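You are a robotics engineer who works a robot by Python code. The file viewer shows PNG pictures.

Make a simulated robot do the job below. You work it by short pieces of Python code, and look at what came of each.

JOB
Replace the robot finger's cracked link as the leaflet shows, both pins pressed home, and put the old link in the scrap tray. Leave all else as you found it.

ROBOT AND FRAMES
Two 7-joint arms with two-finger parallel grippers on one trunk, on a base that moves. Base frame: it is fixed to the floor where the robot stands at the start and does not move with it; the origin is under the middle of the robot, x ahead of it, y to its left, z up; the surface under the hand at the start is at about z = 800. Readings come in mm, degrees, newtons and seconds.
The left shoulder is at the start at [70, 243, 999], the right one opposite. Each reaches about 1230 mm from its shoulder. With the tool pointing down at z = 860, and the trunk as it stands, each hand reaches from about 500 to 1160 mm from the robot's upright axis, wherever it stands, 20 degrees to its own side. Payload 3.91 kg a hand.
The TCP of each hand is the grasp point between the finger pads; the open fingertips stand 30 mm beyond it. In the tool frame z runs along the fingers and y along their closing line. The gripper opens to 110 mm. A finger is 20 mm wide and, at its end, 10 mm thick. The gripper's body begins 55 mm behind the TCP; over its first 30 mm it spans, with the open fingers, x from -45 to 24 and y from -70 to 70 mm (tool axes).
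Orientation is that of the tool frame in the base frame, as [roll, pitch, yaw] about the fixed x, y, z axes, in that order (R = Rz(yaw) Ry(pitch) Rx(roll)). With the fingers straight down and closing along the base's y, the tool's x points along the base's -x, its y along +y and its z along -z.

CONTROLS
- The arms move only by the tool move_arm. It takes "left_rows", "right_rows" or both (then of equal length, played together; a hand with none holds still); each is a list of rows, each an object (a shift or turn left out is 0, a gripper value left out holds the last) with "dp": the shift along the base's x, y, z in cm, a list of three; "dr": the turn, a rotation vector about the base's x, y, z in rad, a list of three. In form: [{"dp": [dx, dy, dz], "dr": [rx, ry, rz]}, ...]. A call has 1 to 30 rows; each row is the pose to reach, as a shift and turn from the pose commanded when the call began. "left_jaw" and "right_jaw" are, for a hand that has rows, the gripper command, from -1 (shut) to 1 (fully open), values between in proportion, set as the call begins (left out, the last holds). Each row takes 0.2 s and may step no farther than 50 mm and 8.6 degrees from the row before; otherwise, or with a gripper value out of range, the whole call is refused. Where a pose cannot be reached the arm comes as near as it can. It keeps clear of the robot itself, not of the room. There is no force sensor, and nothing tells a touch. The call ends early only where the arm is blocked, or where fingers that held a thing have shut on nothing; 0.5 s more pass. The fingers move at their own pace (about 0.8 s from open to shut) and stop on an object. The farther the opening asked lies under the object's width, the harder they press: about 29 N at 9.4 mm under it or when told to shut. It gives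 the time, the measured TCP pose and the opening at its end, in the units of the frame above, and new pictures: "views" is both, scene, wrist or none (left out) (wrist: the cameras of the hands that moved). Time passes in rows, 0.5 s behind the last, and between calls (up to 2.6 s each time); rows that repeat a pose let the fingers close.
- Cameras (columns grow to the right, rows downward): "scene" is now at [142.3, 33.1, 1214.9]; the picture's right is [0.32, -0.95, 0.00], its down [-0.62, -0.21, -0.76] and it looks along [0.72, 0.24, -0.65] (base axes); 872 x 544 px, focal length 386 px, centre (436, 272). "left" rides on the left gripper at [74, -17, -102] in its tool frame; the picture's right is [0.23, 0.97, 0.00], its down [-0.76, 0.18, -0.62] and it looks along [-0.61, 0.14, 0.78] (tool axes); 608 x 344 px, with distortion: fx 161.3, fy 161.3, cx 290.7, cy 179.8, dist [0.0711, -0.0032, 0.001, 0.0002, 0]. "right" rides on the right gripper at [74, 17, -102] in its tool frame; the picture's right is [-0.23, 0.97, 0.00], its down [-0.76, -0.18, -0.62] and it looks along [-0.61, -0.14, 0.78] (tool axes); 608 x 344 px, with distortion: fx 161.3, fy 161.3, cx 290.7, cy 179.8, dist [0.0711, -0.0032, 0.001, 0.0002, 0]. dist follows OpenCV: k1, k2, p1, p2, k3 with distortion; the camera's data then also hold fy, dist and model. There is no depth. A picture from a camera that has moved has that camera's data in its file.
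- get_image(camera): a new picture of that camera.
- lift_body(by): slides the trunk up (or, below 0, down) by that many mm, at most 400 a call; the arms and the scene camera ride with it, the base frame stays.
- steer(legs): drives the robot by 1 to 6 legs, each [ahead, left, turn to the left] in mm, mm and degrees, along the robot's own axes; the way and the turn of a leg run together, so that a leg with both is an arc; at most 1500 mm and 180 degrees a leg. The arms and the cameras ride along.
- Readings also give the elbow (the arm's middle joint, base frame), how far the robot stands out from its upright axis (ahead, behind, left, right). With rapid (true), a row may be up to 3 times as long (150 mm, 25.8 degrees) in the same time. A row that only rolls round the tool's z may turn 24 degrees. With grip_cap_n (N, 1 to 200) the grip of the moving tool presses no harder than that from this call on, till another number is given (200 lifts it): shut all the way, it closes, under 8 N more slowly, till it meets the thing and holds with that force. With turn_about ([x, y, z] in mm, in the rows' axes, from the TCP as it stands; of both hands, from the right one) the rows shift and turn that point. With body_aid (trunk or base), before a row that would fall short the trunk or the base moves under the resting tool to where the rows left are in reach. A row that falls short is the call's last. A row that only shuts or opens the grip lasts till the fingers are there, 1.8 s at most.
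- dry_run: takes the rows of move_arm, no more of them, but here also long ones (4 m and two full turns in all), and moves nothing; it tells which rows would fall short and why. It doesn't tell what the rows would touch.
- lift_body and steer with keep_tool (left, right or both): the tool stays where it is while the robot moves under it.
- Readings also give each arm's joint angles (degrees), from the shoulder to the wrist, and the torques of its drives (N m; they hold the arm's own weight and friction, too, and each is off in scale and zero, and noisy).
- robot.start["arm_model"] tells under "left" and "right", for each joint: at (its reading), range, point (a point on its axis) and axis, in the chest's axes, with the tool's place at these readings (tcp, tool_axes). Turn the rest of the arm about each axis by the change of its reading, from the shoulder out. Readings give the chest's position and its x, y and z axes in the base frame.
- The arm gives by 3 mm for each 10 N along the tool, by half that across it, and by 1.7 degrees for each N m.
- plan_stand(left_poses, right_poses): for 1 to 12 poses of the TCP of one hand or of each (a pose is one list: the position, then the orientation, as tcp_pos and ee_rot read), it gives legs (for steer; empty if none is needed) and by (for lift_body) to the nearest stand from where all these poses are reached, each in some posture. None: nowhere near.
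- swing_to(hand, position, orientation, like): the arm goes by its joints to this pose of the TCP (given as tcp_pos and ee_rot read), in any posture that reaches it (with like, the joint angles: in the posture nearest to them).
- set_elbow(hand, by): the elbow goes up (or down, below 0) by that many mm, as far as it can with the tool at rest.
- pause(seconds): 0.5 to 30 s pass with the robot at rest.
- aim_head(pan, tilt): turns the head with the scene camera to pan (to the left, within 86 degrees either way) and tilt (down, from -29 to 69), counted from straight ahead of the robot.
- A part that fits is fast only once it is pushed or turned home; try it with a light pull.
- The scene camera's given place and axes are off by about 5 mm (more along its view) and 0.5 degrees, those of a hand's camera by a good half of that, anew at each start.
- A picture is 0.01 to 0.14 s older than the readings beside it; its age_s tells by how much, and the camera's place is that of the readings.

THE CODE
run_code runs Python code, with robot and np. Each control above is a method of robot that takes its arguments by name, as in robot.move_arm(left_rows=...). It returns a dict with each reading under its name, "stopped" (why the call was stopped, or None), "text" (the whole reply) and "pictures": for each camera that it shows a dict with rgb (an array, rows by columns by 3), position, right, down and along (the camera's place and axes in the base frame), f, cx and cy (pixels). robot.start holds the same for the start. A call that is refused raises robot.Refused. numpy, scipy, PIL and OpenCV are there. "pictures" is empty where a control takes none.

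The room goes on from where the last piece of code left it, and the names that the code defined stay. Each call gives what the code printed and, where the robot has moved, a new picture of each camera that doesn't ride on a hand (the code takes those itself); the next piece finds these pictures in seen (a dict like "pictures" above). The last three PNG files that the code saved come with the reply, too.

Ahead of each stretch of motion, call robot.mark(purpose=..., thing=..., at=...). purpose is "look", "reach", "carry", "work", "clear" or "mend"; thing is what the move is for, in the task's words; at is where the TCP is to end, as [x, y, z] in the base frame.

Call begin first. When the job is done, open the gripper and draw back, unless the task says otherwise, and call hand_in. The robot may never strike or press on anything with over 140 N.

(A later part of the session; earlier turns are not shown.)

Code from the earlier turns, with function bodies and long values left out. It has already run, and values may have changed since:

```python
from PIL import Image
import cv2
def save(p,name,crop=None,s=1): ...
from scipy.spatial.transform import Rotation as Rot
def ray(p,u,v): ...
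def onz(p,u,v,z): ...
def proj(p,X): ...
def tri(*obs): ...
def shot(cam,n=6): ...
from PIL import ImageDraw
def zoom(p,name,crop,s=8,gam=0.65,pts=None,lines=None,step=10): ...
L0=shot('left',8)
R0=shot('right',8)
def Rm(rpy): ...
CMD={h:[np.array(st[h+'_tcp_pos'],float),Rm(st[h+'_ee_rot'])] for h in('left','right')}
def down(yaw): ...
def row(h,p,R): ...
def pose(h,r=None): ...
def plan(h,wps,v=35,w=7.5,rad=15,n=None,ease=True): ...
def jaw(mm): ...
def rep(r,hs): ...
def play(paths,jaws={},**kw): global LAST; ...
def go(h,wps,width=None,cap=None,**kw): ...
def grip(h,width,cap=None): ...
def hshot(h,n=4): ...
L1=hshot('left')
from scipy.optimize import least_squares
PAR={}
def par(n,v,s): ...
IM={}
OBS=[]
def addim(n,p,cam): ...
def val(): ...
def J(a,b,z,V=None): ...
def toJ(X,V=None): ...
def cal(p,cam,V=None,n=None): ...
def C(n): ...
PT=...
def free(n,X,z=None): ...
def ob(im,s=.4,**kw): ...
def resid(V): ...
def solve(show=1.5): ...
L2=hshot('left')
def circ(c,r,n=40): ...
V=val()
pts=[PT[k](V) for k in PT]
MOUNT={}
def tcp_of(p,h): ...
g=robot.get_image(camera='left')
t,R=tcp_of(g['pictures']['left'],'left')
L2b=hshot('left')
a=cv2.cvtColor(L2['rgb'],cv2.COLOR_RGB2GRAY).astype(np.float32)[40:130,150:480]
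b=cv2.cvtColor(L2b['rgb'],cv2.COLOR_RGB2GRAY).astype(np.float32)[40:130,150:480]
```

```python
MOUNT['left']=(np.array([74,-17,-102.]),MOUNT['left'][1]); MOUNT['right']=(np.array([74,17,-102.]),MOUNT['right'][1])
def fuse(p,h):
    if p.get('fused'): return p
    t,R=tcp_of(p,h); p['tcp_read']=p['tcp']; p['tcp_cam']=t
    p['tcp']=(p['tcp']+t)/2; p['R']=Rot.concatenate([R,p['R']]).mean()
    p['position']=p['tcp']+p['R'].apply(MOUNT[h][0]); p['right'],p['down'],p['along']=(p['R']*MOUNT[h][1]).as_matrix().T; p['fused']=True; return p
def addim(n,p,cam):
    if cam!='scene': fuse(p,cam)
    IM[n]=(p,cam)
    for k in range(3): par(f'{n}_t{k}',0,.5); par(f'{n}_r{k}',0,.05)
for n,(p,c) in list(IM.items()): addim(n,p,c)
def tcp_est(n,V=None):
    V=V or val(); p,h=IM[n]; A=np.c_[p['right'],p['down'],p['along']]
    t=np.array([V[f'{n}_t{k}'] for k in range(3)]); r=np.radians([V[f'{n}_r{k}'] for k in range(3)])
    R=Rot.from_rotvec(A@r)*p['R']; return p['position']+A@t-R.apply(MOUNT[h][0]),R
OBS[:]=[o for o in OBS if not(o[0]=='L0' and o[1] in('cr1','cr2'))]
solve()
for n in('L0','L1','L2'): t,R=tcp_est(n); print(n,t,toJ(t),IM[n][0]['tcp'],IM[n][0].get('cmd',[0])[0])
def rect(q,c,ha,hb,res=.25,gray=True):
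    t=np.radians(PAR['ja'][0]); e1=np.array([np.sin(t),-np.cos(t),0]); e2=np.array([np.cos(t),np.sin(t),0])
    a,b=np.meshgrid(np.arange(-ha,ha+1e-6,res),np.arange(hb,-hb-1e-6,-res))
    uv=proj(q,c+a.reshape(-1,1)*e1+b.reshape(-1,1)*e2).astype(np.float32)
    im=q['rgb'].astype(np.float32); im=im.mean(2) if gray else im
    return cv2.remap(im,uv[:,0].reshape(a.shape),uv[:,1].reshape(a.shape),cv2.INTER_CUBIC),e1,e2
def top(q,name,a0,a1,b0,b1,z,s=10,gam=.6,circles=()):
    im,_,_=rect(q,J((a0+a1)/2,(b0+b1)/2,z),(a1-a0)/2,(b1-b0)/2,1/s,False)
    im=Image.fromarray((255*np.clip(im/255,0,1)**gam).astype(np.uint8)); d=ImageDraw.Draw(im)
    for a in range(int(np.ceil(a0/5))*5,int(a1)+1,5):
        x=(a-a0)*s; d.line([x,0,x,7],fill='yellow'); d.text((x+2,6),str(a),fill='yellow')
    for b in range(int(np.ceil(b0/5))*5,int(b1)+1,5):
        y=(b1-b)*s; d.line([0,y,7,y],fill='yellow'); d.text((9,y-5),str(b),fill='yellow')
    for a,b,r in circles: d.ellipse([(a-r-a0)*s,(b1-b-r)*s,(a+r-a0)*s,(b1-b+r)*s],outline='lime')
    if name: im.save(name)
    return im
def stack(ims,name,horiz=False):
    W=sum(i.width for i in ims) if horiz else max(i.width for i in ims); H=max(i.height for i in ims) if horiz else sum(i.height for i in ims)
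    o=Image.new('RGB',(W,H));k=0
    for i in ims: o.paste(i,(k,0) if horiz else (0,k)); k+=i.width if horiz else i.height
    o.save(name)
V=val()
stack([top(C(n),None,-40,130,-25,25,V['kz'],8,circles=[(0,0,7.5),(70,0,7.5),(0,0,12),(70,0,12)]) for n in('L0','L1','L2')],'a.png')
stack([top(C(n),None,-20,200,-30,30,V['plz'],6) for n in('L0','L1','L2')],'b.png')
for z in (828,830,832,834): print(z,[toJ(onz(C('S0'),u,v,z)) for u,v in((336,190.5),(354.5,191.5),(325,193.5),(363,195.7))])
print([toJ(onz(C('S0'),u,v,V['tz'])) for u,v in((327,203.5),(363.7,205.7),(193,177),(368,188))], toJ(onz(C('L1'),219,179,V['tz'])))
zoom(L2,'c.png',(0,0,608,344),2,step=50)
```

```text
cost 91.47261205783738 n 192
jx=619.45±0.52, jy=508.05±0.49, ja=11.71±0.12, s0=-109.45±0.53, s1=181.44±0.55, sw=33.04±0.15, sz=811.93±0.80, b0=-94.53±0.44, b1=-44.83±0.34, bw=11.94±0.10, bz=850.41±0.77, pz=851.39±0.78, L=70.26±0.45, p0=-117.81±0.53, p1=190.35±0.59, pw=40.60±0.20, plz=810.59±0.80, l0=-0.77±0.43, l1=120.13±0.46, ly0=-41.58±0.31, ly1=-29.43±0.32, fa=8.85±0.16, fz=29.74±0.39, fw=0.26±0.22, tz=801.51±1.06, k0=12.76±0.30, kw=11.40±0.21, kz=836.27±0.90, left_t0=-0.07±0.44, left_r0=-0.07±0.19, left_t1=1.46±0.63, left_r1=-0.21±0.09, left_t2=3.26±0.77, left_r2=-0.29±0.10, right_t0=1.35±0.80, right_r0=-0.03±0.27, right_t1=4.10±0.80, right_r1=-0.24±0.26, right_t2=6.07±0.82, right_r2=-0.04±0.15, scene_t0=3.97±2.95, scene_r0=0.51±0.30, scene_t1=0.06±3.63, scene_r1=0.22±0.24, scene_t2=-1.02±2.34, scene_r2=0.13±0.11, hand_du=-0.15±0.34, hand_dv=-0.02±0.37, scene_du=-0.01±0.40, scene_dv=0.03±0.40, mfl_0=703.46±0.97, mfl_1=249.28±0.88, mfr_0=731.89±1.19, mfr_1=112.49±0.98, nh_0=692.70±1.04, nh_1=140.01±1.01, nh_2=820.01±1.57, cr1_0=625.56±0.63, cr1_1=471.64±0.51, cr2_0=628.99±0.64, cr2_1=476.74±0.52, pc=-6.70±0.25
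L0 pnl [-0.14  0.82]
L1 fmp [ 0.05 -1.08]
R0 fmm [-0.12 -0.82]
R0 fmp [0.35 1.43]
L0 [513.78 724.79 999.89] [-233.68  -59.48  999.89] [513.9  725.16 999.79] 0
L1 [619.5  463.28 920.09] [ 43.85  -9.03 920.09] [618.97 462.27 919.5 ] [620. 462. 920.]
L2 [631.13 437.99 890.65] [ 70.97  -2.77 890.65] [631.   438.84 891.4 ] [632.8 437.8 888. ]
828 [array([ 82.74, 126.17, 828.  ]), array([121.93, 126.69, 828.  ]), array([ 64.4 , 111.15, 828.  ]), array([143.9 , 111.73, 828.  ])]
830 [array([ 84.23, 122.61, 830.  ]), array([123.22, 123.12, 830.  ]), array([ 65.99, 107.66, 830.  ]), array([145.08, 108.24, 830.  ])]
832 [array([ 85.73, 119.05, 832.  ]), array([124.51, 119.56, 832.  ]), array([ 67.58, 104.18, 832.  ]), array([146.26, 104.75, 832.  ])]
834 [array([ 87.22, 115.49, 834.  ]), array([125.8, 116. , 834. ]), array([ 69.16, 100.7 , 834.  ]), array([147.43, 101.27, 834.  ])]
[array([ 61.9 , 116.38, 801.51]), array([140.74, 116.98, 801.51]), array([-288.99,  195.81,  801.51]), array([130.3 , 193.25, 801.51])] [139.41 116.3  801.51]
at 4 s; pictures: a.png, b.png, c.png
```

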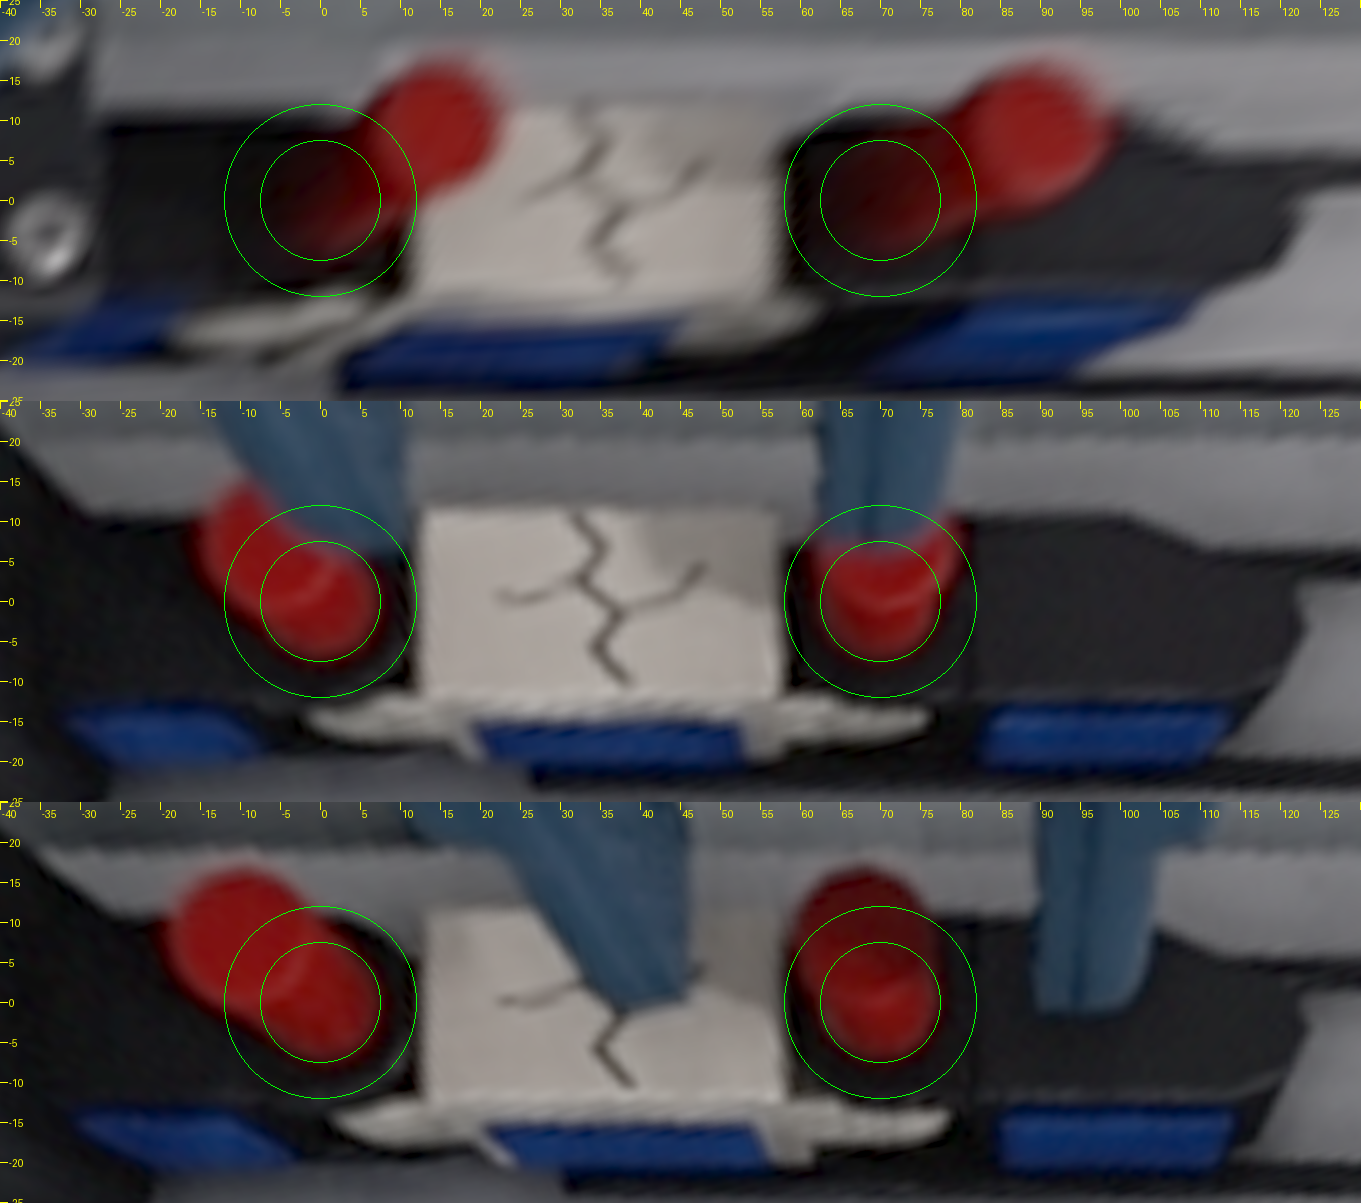

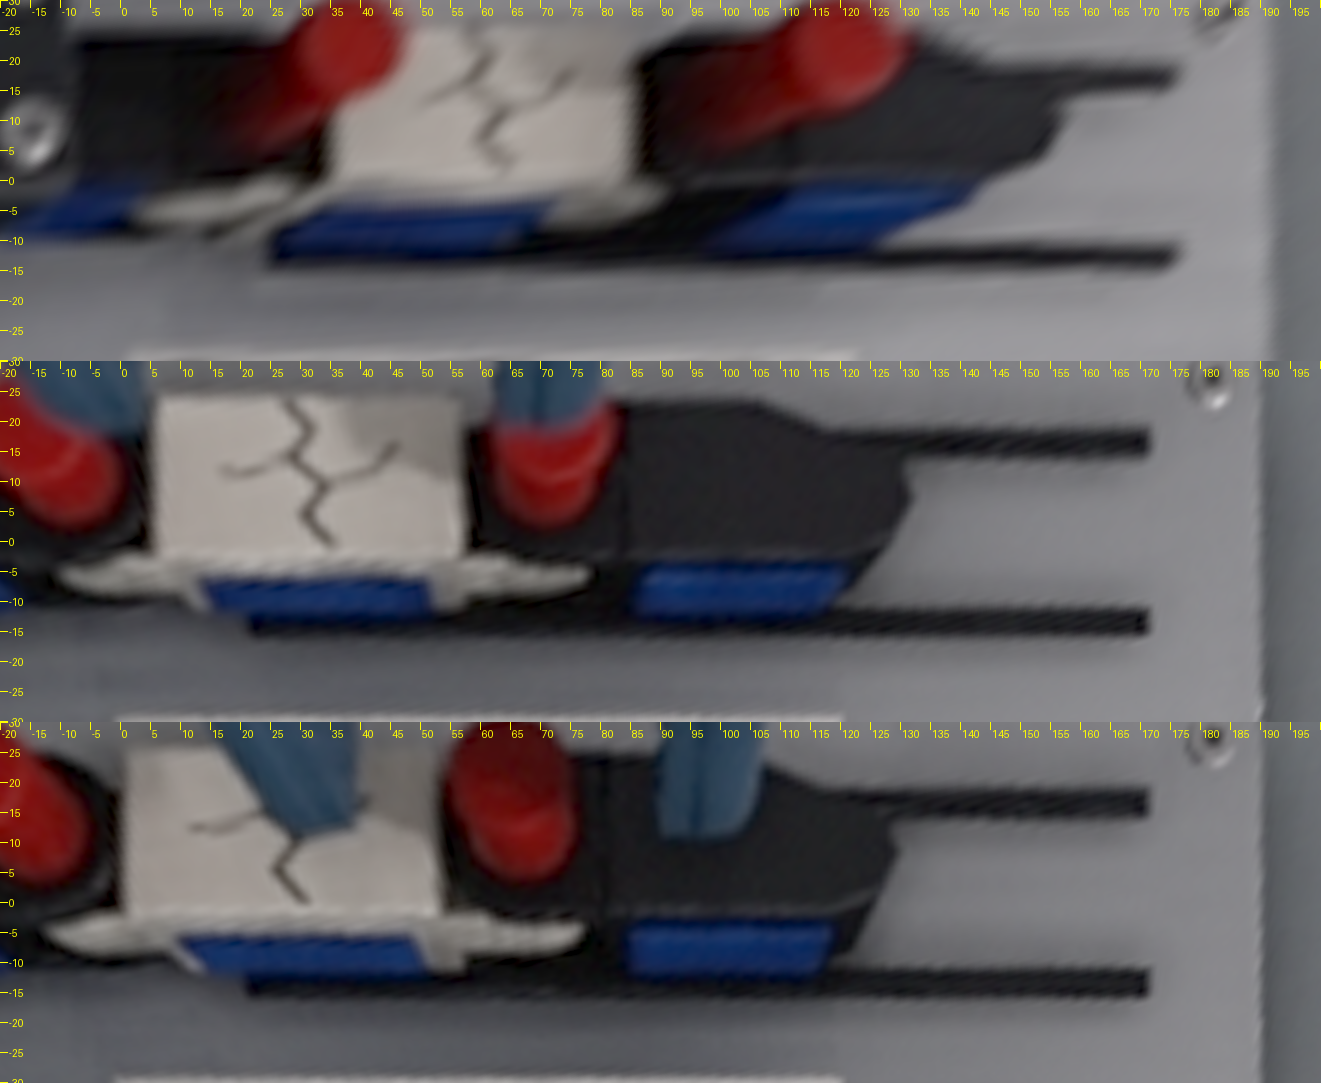

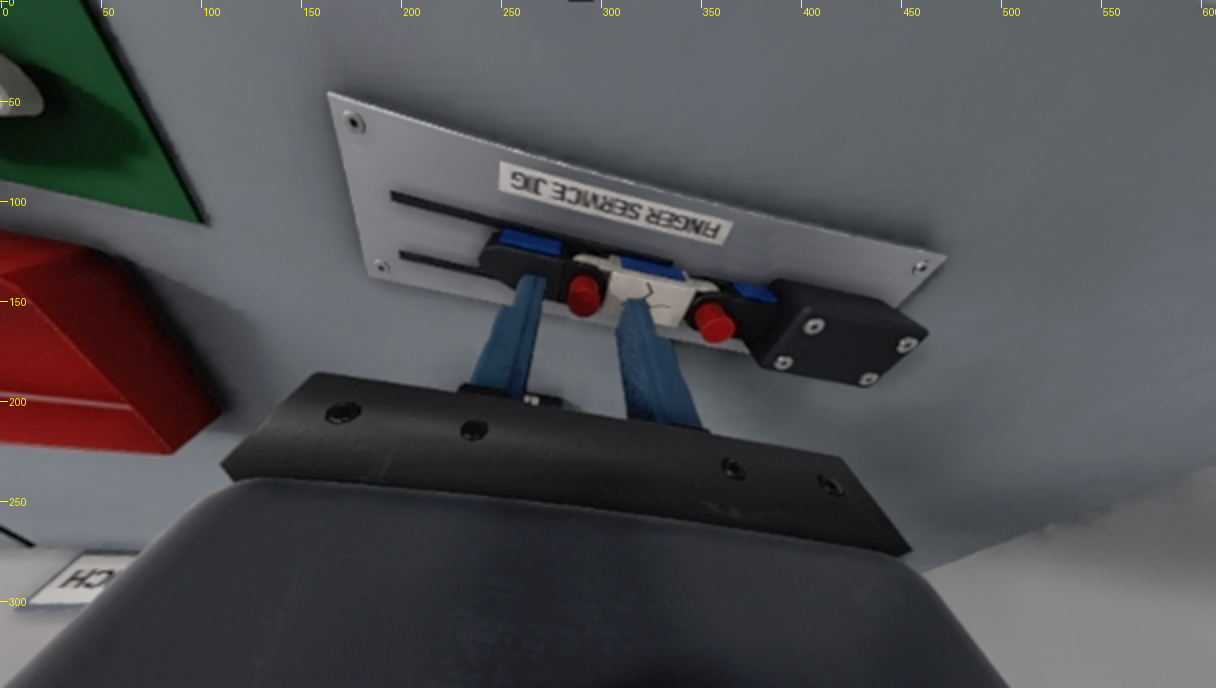

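```python
def patches(V):
    z=V['plz']+.3; P={f'lab{i}':(J(a,-35.5,z),12,8.5) for i,a in enumerate((5,32,60,88,114))}
    for k in('bnr','bfr','bnl','bfl'): P[k]=(PT[k](V),5.5,5.5)
    for k in('snr','sfr'): P[k]=(PT[k](V),5,5)
    return P
def match(ref,q,c,ha,hb,m=5):
    T,e1,e2=rect(ref,c,ha,hb); I,_,_=rect(q,c,ha+m,hb+m)
    s=cv2.matchTemplate(I,T,cv2.TM_CCOEFF_NORMED); _,mx,_,(x,y)=cv2.minMaxLoc(s)
    if not(0<x<s.shape[1]-1 and 0<y<s.shape[0]-1): return None,0
    f=lambda a,b,c:.5*(a-c)/(a-2*b+c)
    dx=(x+f(*s[y,x-1:x+2]))*.25-m; dy=(y+f(*s[y-1:y+2,x]))*.25-m
    return proj(q,c+dx*e1-dy*e2)[0],mx
def locate(p,h,ref=None,thr=.85,extra=(),verbose=True,P=None):
    fuse(p,h); V=val(); ref=ref or C('L2'); q0=cal(p,h); P=P or patches(V)
    def mk(x):
        q=dict(q0); R=Rot.from_rotvec(np.radians(x[3:])); q['tcp']=p['tcp']+x[:3]; q['R']=R*p['R']
        q['position']=q['tcp']+R.apply(q0['position']-p['tcp'])
        for k in('right','down','along'): q[k]=R.apply(q0[k])
        return q
    x=np.zeros(6)
    for it in range(2):
        q=mk(x);o=list(extra)
        for k,(c,ha,hb) in P.items():
            uv,s=match(ref,q,c,ha,hb)
            if s>thr: o.append((k,c,uv))
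        if not o: break
        X=np.array([a[1] for a in o]);U=np.array([a[2] for a in o])
        r=least_squares(lambda x:np.r_[((proj(mk(x),X)-U)/.2).ravel(),x/np.array([.7]*3+[.06]*3)],x,loss='soft_l1',f_scale=1.5); x=r.x
    q=mk(x); q['obs']=o
    if verbose: print('located',[a[0] for a in o],'rms',np.sqrt(np.mean((proj(q,X)-U)**2)).round(2) if o else None,'corr',x,'\n  tcpJ',toJ(q['tcp']),'cmdJ',toJ(p['cmd'][0]),'rpy',q['R'].as_euler('xyz',degrees=True))
    return q
def dJ(a,b,z): return J(a,b,z)-J(0,0,0)
locate(L1,'left');locate(L2,'left')
robot.mark(purpose='reach',thing='pin of the fingertip',at=list(J(70.2,0,868.5)))
r=go('left',[(CMD['left'][0]+dJ(-.8,2.3,-21.5),191.7)],v=20)
L3=hshot('left'); q3=locate(L3,'left')
zoom(q3,'a.png',(240,110,360,200),10,lines=[circ(J(70.2,0,851.4),8)])
```

```text
located ['lab0', 'lab1', 'lab2', 'lab3', 'lab4', 'bnr', 'bfr', 'bnl', 'bfl', 'snr', 'sfr'] rms 0.07 corr [ 0.53  0.99  0.51  0.02 -0.02  0.04] 
  tcpJ [ 43.87  -9.04 920.01] cmdJ [ 45.2  -8.8 920. ] rpy [ 179.88   -0.26 -168.08]
located ['lab0', 'lab1', 'lab2', 'lab3', 'lab4', 'bnr', 'bfr', 'bnl', 'bfl', 'snr', 'sfr'] rms 0.01 corr [ 0.13 -0.88 -0.76 -0.02 -0.   -0.  ] 
  tcpJ [ 71.    -2.78 890.65] cmdJ [ 71.5   -1.18 888.  ] rpy [-179.91    0.01 -168.49]
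left t 5.5 tcp [632.7 439.  868.1] err [-2.19 -0.05  1.6 ] rot err [-0.1  -0.02 -0.1 ] w 35.8 stop None
   q [-47.7, 108.7, 48.9, 119.3, 100.3, -83.4, 54.3] tau [24.48, 19.64, 14.14, 0.65, 0.39, -0.1, 0.08] chest [7.9, 3.4, 997.0]
located ['lab0', 'lab1', 'lab2', 'lab3', 'lab4', 'bnr', 'bfr', 'bnl', 'bfl', 'snr', 'sfr'] rms 0.09 corr [ 0.14 -0.28  1.18  0.04 -0.    0.02] 
  tcpJ [ 71.07  -0.25 869.82] cmdJ [ 70.7    1.12 866.5 ] rpy [-179.94   -0.03 -168.46]
at 6 s; pictures: scene, a.png
```

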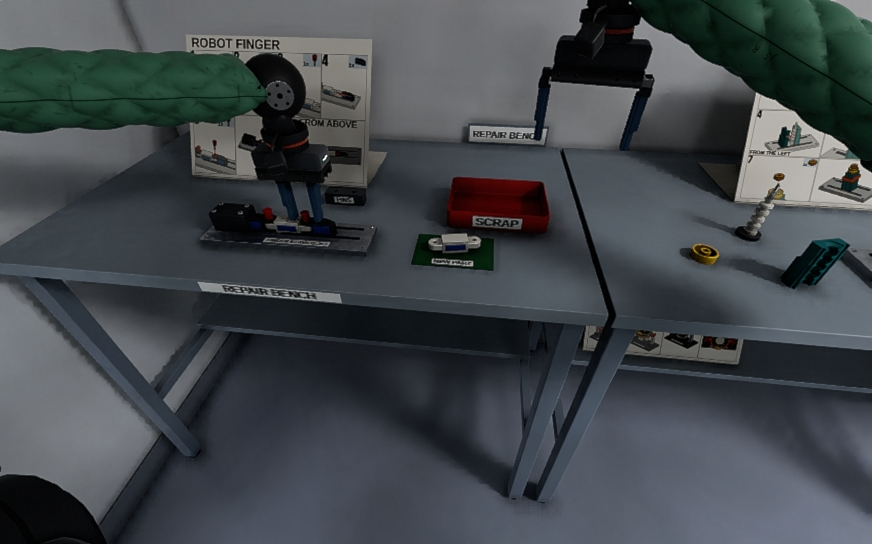

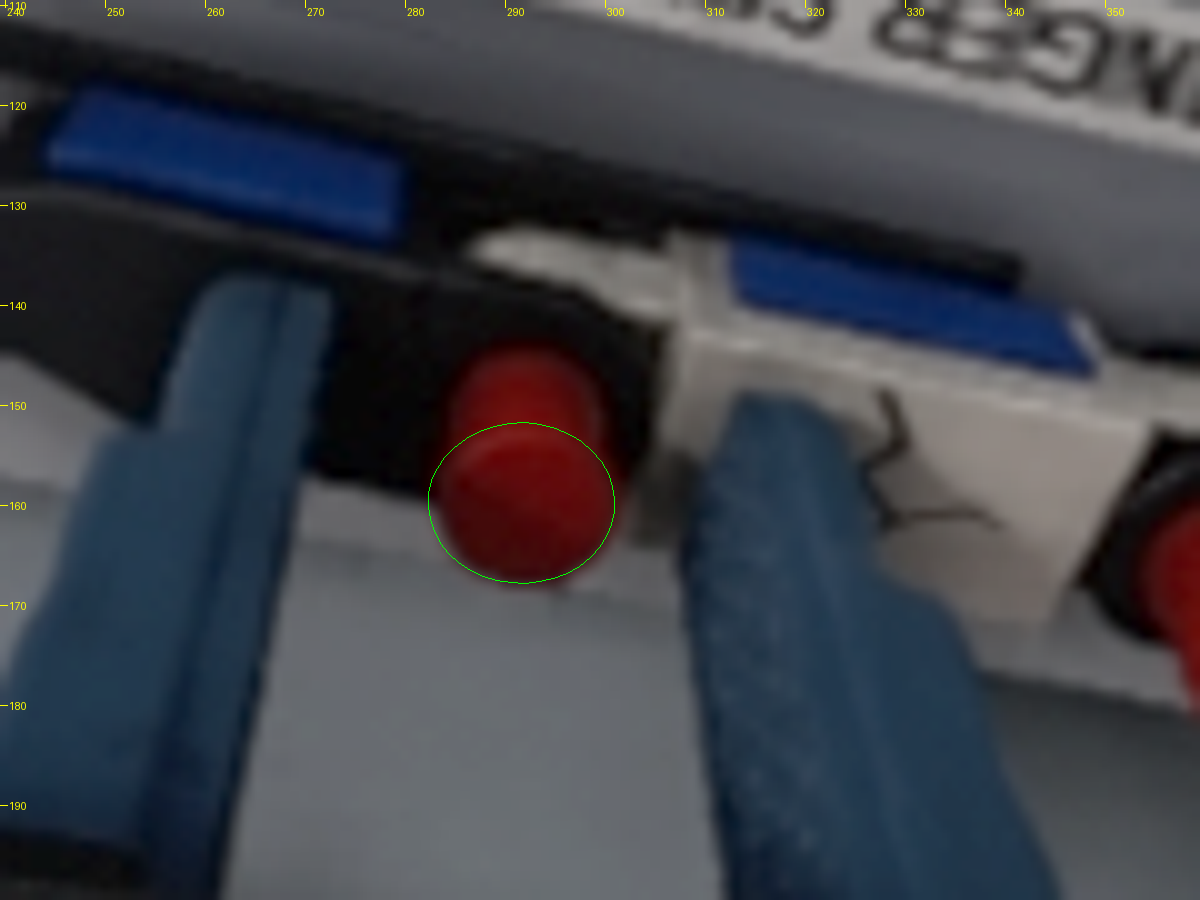

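```python
CMDp=CMD['left'][0]+dJ(-.6,0,-1.3)
r=play({'left':[(CMDp,CMD['left'][1])]*2},{'left':0})
L4=hshot('left'); q4=locate(L4,'left')
zoom(q4,'a.png',(240,110,360,200),10,lines=[circ(J(70.2,0,851.4),8)])
```

```text
left t 6.3 tcp [632.  439.6 867.9] err [-2.77 -0.04  2.7 ] rot err [-0.1  -0.02 -0.1 ] w 14.2 stop None
   q [-47.7, 108.6, 48.8, 119.3, 100.3, -83.4, 54.2] tau [24.26, 19.47, 14.22, 0.69, 0.49, -0.04, 0.1] chest [7.9, 3.4, 997.0]
located ['lab0', 'lab1', 'lab2', 'lab3', 'lab4', 'bnr', 'bfr', 'bnl', 'bfl', 'snr', 'sfr'] rms 0.08 corr [ 0.69 -0.03  1.04  0.04  0.01 -0.03] 
  tcpJ [ 70.08  -0.78 868.88] cmdJ [ 70.1    1.12 865.2 ] rpy [-179.92   -0.03 -168.45]
at 6 s; pictures: scene, a.png
```

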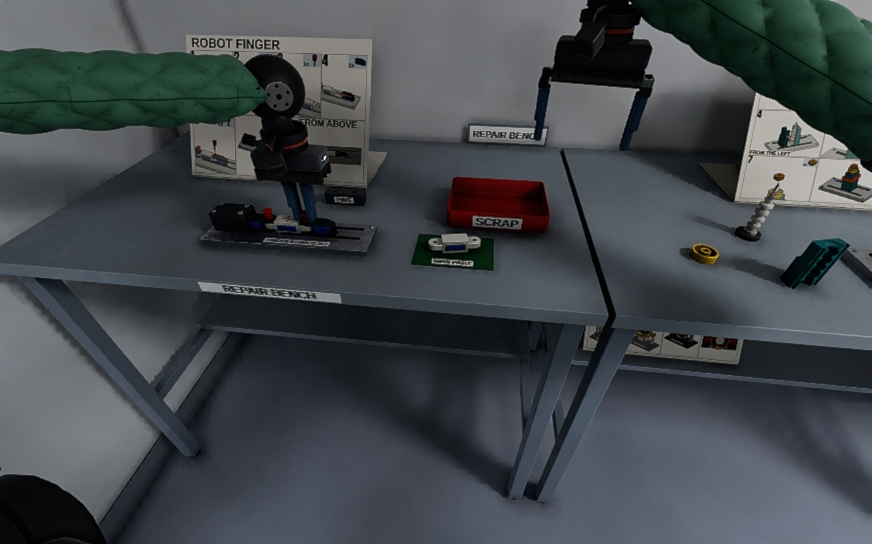

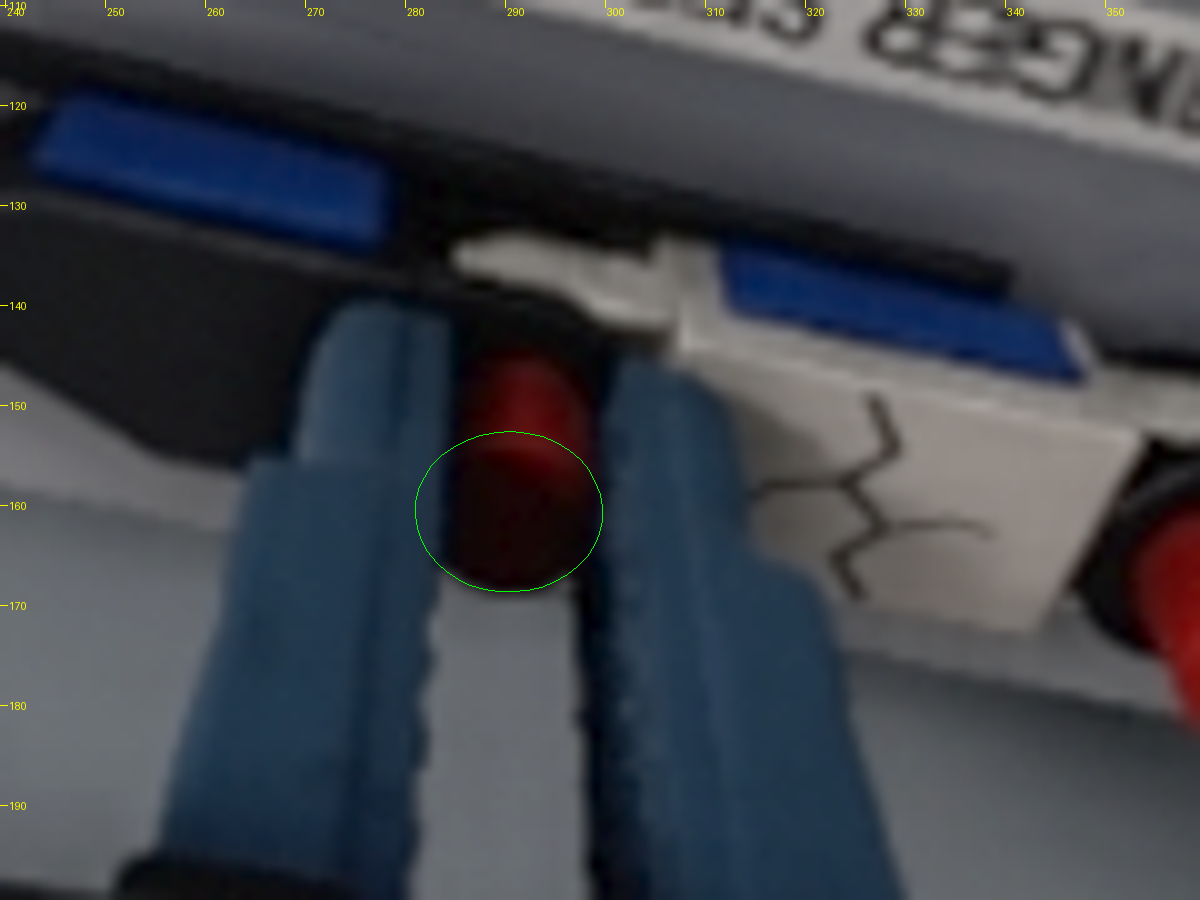

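```python
robot.mark(purpose='work',thing='pin of the fingertip',at=list(J(70.1,0,908)))
r=go('left',[(CMD['left'][0]+dJ(0,-.5,43),None)],v=8)
L5=hshot('left'); q5=locate(L5,'left')
zoom(q5,'a.png',(240,100,360,190),10,gam=.5,lines=[circ(J(70.2,0,835.5),3)])
S=shot('scene',3); zoom(S,'b.png',(240,170,390,250),8)
```

```text
left t 8.2 tcp [631.8 439.6 909.4] err [-2.48  0.06  1.2 ] rot err [-0.12  0.08 -0.1 ] w 14.2 stop None
   q [-44.2, 109.0, 49.5, 118.6, 103.3, -86.6, 53.7] tau [24.4, 20.64, 14.17, 0.48, 0.37, -0.08, 0.08] chest [7.9, 3.4, 997.0]
located ['lab0', 'lab1', 'lab2', 'lab3', 'lab4', 'bnr', 'bfr', 'bnl', 'bfl', 'snr', 'sfr'] rms 0.09 corr [-0.53 -0.23  1.59 -0.01  0.   -0.03] 
  tcpJ [ 69.84  -1.35 911.66] cmdJ [ 70.1    0.62 908.2 ] rpy [-179.89   -0.11 -168.48]
at 8 s; pictures: scene, a.png, b.png
```

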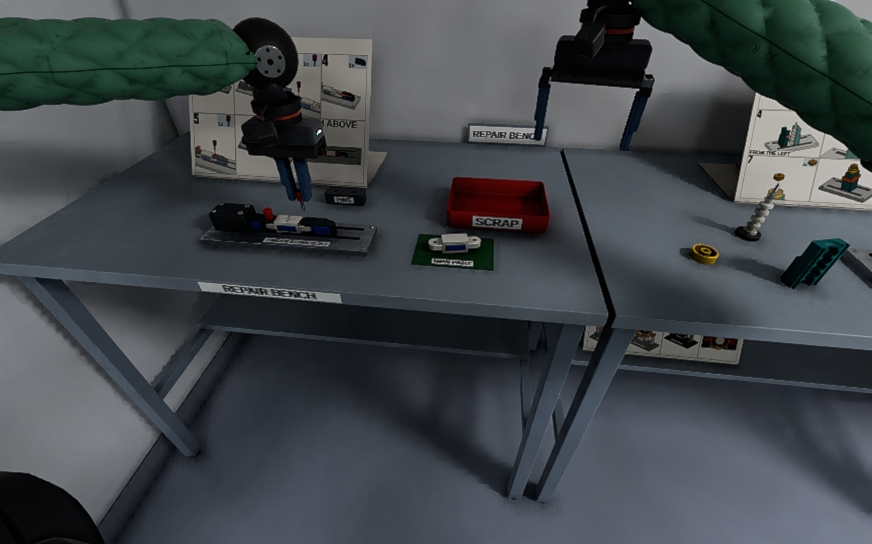

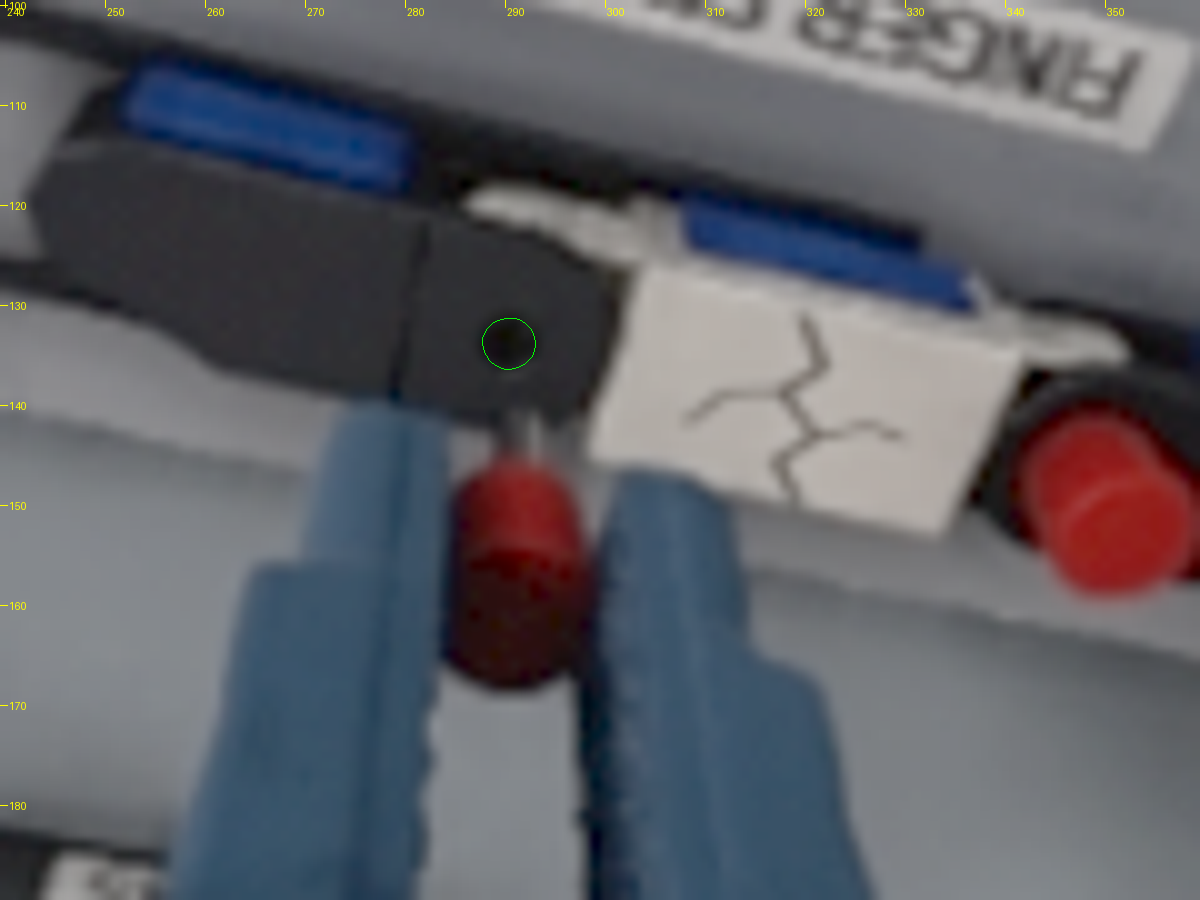

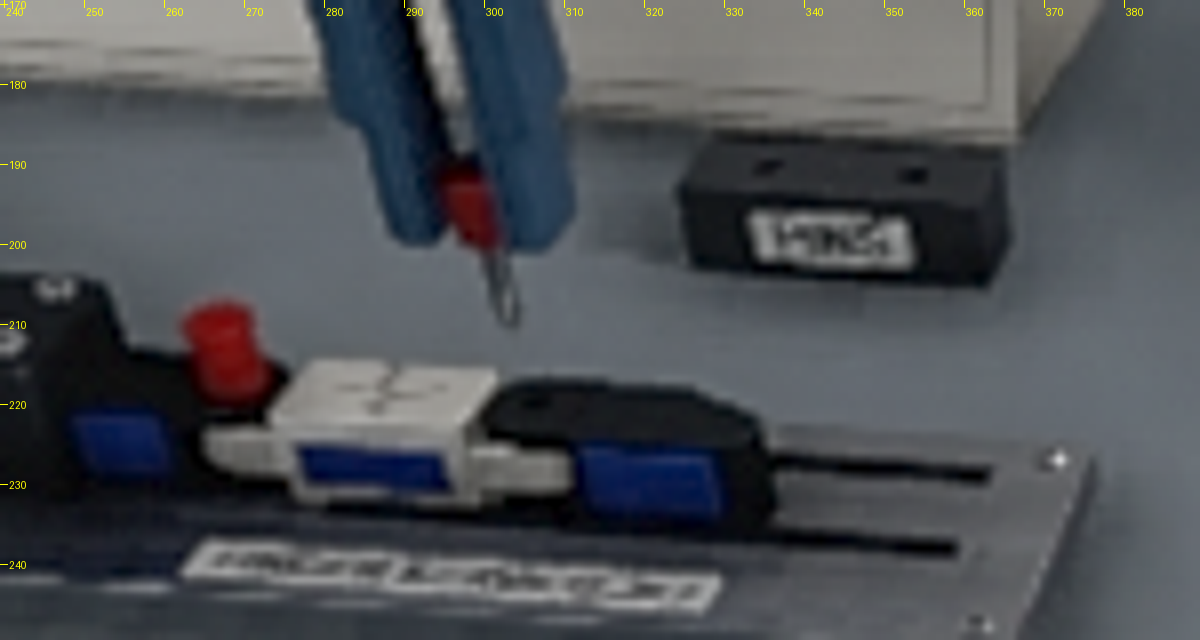

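```python
def onplane(p,u,v,P0,n):
    o,d=ray(p,u,v); return o+d*((P0-o)@n)/(d@n)
print('leaflet top',toJ(onplane(C('S0'),186,35,J(-289,0,0),dJ(1,0,0))),toJ(onplane(C('S0'),372.5,39.5,J(130,0,0),dJ(1,0,0))))
print('tip',toJ(onplane(C('S1'),303.6,210.3,J(70,-.5,0),dJ(0,1,0))))
SB=S
robot.mark(purpose='carry',thing='pin of the fingertip',at=list(J(80.5,131,859)))
r=go('left',[(J(80.5,131.5,896),None)],v=30)
L6=hshot('left'); q6=locate(L6,'left')
zoom(q6,'a.png',(220,100,350,190),10,gam=.5,lines=[circ(J(80.5,131.5,825),3),circ(J(120.5,131.5,825),3)])
S=shot('scene',3); zoom(S,'b.png',(280,150,390,230),10)
zoom(q6,'c.png',(0,0,608,344),2,step=50)
```

```text
leaflet top [-289.   348.7 1064.6] [ 130.    348.99 1064.86]
tip [ 70.51  -0.5  854.89]
left t 10.5 tcp [763.5 455.8 899. ] err [-1.05 -0.11  3.  ] rot err [-0.1  -0.02 -0.1 ] w 14.2 stop None
   q [-49.7, 121.4, 46.7, 100.8, 108.0, -79.2, 44.3] tau [31.26, 17.23, 14.43, -1.65, 0.49, -0.08, 0.11] chest [10.4, 2.0, 997.4]
located [] rms None corr [0. 0. 0. 0. 0. 0.] 
  tcpJ [ 80.39 130.52 898.98] cmdJ [ 80.5 131.5 896. ] rpy [-179.87   -0.08 -168.47]
at 10 s; pictures: scene, a.png, b.png, c.png
```

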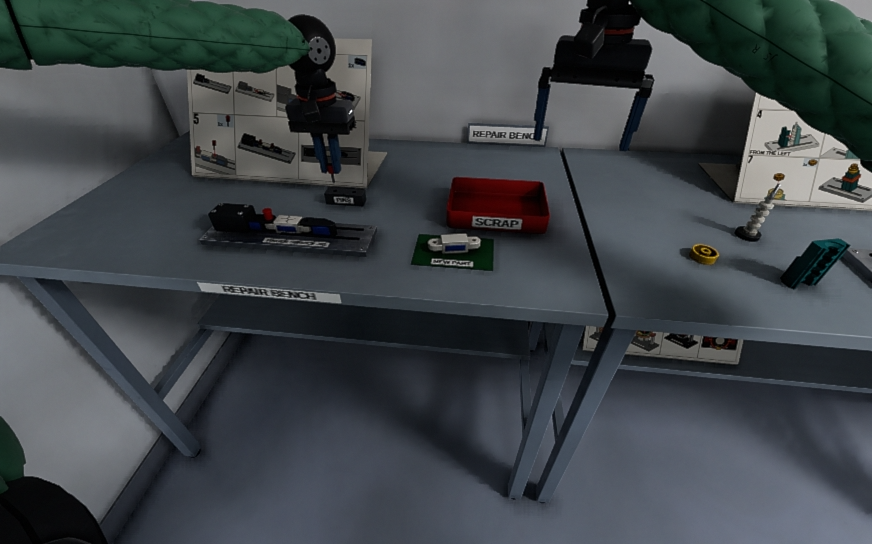

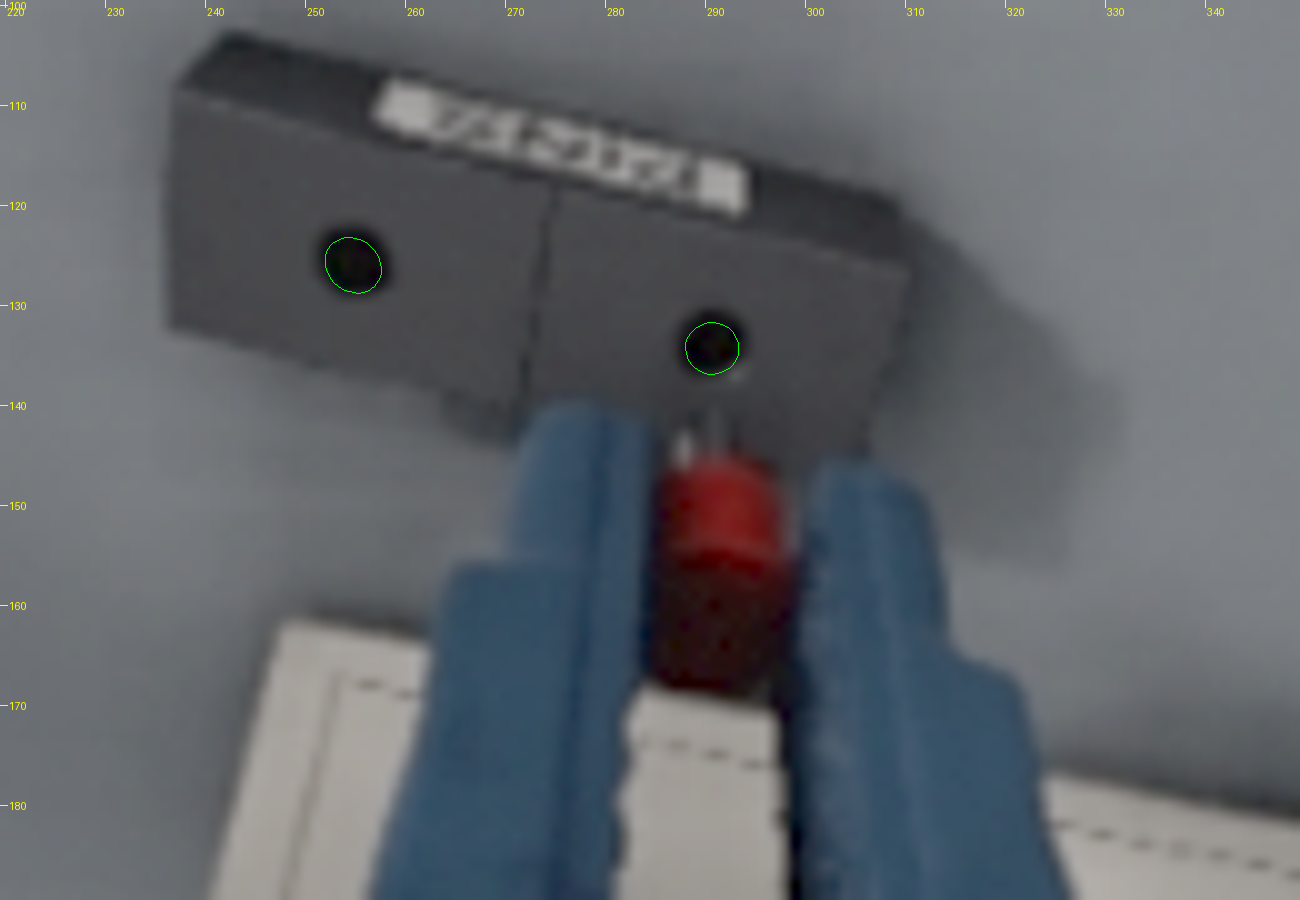

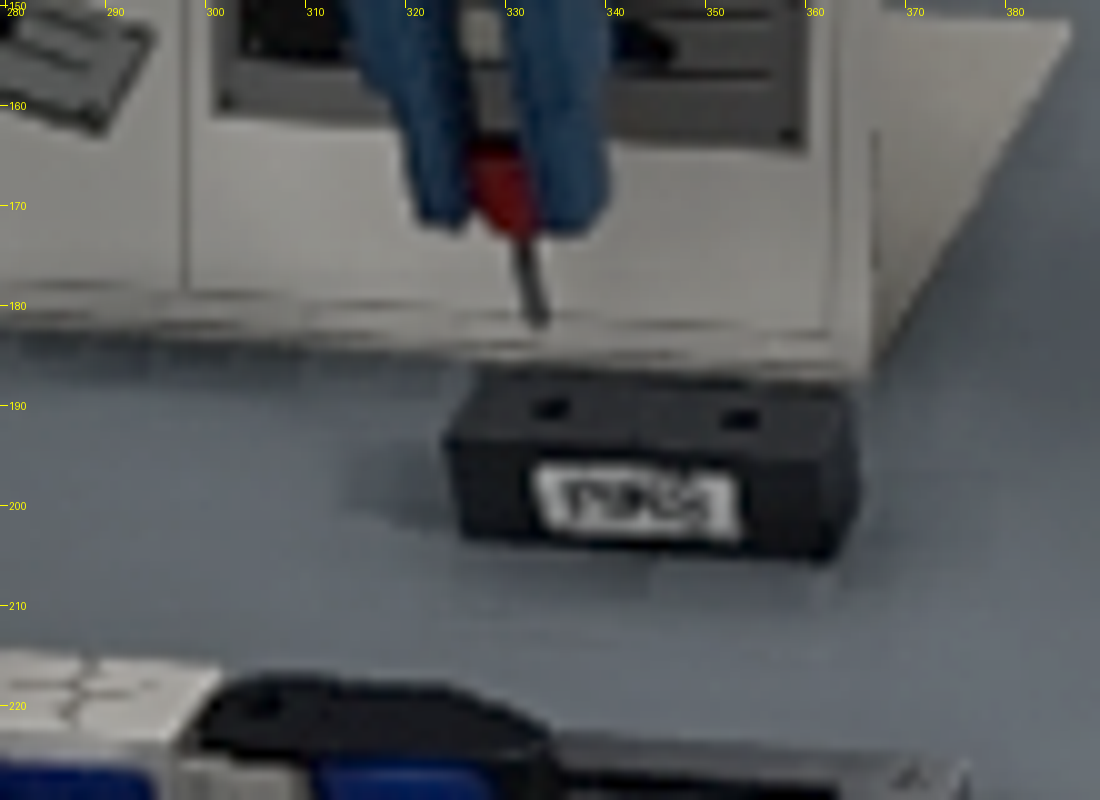

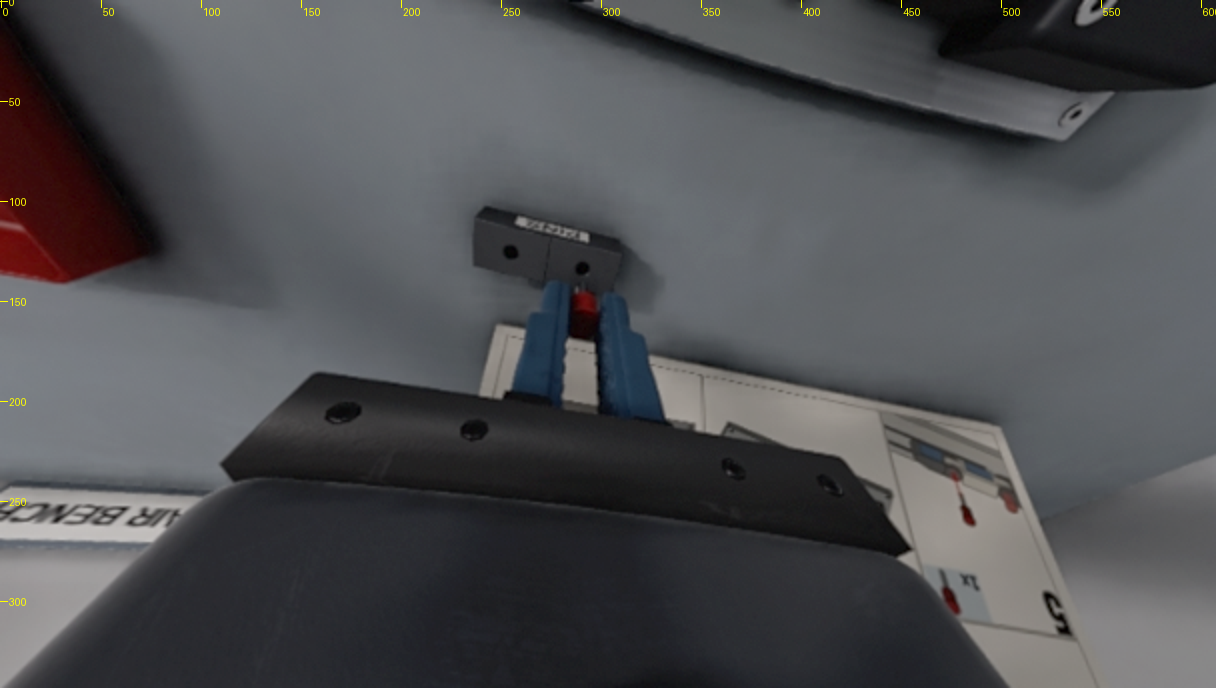

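```python
def blob(p,u,v,r=5,dark=True):
    g=p['rgb'].astype(float).mean(2)
    for _ in range(4):
        U,W=np.meshgrid(np.arange(int(u)-r-3,int(u)+r+4),np.arange(int(v)-r-3,int(v)+r+4)); d=np.hypot(U-u,W-v); G=g[W,U]
        bg=np.median(G[(d>r)&(d<r+2)]); w=np.clip((bg-G) if dark else (G-bg),0,None)*(d<=r); w=np.clip(w,0,.8*w.max())
        u,v=(w*U).sum()/w.sum(),(w*W).sum()/w.sum()
    return u,v,np.sqrt(w.sum()/w.max()/np.pi)
for u,v in((290.7,133.9),(254.8,125.7)):
    b=blob(q6,u,v); print(b,toJ(onz(q6,b[0],b[1],825)))
b=blob(q5,290.3,133.8,4); print(b,toJ(onz(q5,b[0],b[1],835.5)))
r=go('left',[(J(80.5,131.5,856.3),None)],v=8)
L7=hshot('left')
HP={'h1':(J(132,122,825),11,10),'h2':(J(125,137,825),18,12)}
q7=locate(L7,'left',ref=q6,P=HP)
zoom(q7,'a.png',(220,100,350,190),10,gam=.5,lines=[circ(J(80.5,131.2,825),3.7),circ(J(120.5,131.2,825),3.7)])
S=shot('scene',3); zoom(S,'b.png',(280,150,390,230),10)
```

```text
(np.float64(290.48311637466963), np.float64(133.89292355877458), np.float64(3.7767595568970376)) [ 80.89 131.01 825.  ]
(np.float64(254.87543171114604), np.float64(125.64521193092622), np.float64(3.9800616112838263)) [120.5  131.03 825.  ]
(np.float64(290.2940933498554), np.float64(133.6703841387856), np.float64(2.894200036750708)) [ 70.39  -0.22 835.5 ]
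left t 12.1 tcp [762.4 455.6 857.7] err [-2.15 -0.31  1.4 ] rot err [-0.  -0.  -0.1] w 14.2 stop None
   q [-49.6, 122.8, 41.8, 101.6, 107.8, -74.0, 44.5] tau [31.98, 18.41, 14.34, 0.0, 0.89, 0.1, 0.02] chest [10.5, 2.2, 997.5]
located ['h1', 'h2'] rms 0.05 corr [ 0.59 -0.61  0.44 -0.   -0.    0.  ] 
  tcpJ [ 81.83 130.21 858.09] cmdJ [ 80.5 131.5 856.3] rpy [ 179.95   -0.02 -168.43]
at 12 s; pictures: scene, a.png, b.png
```

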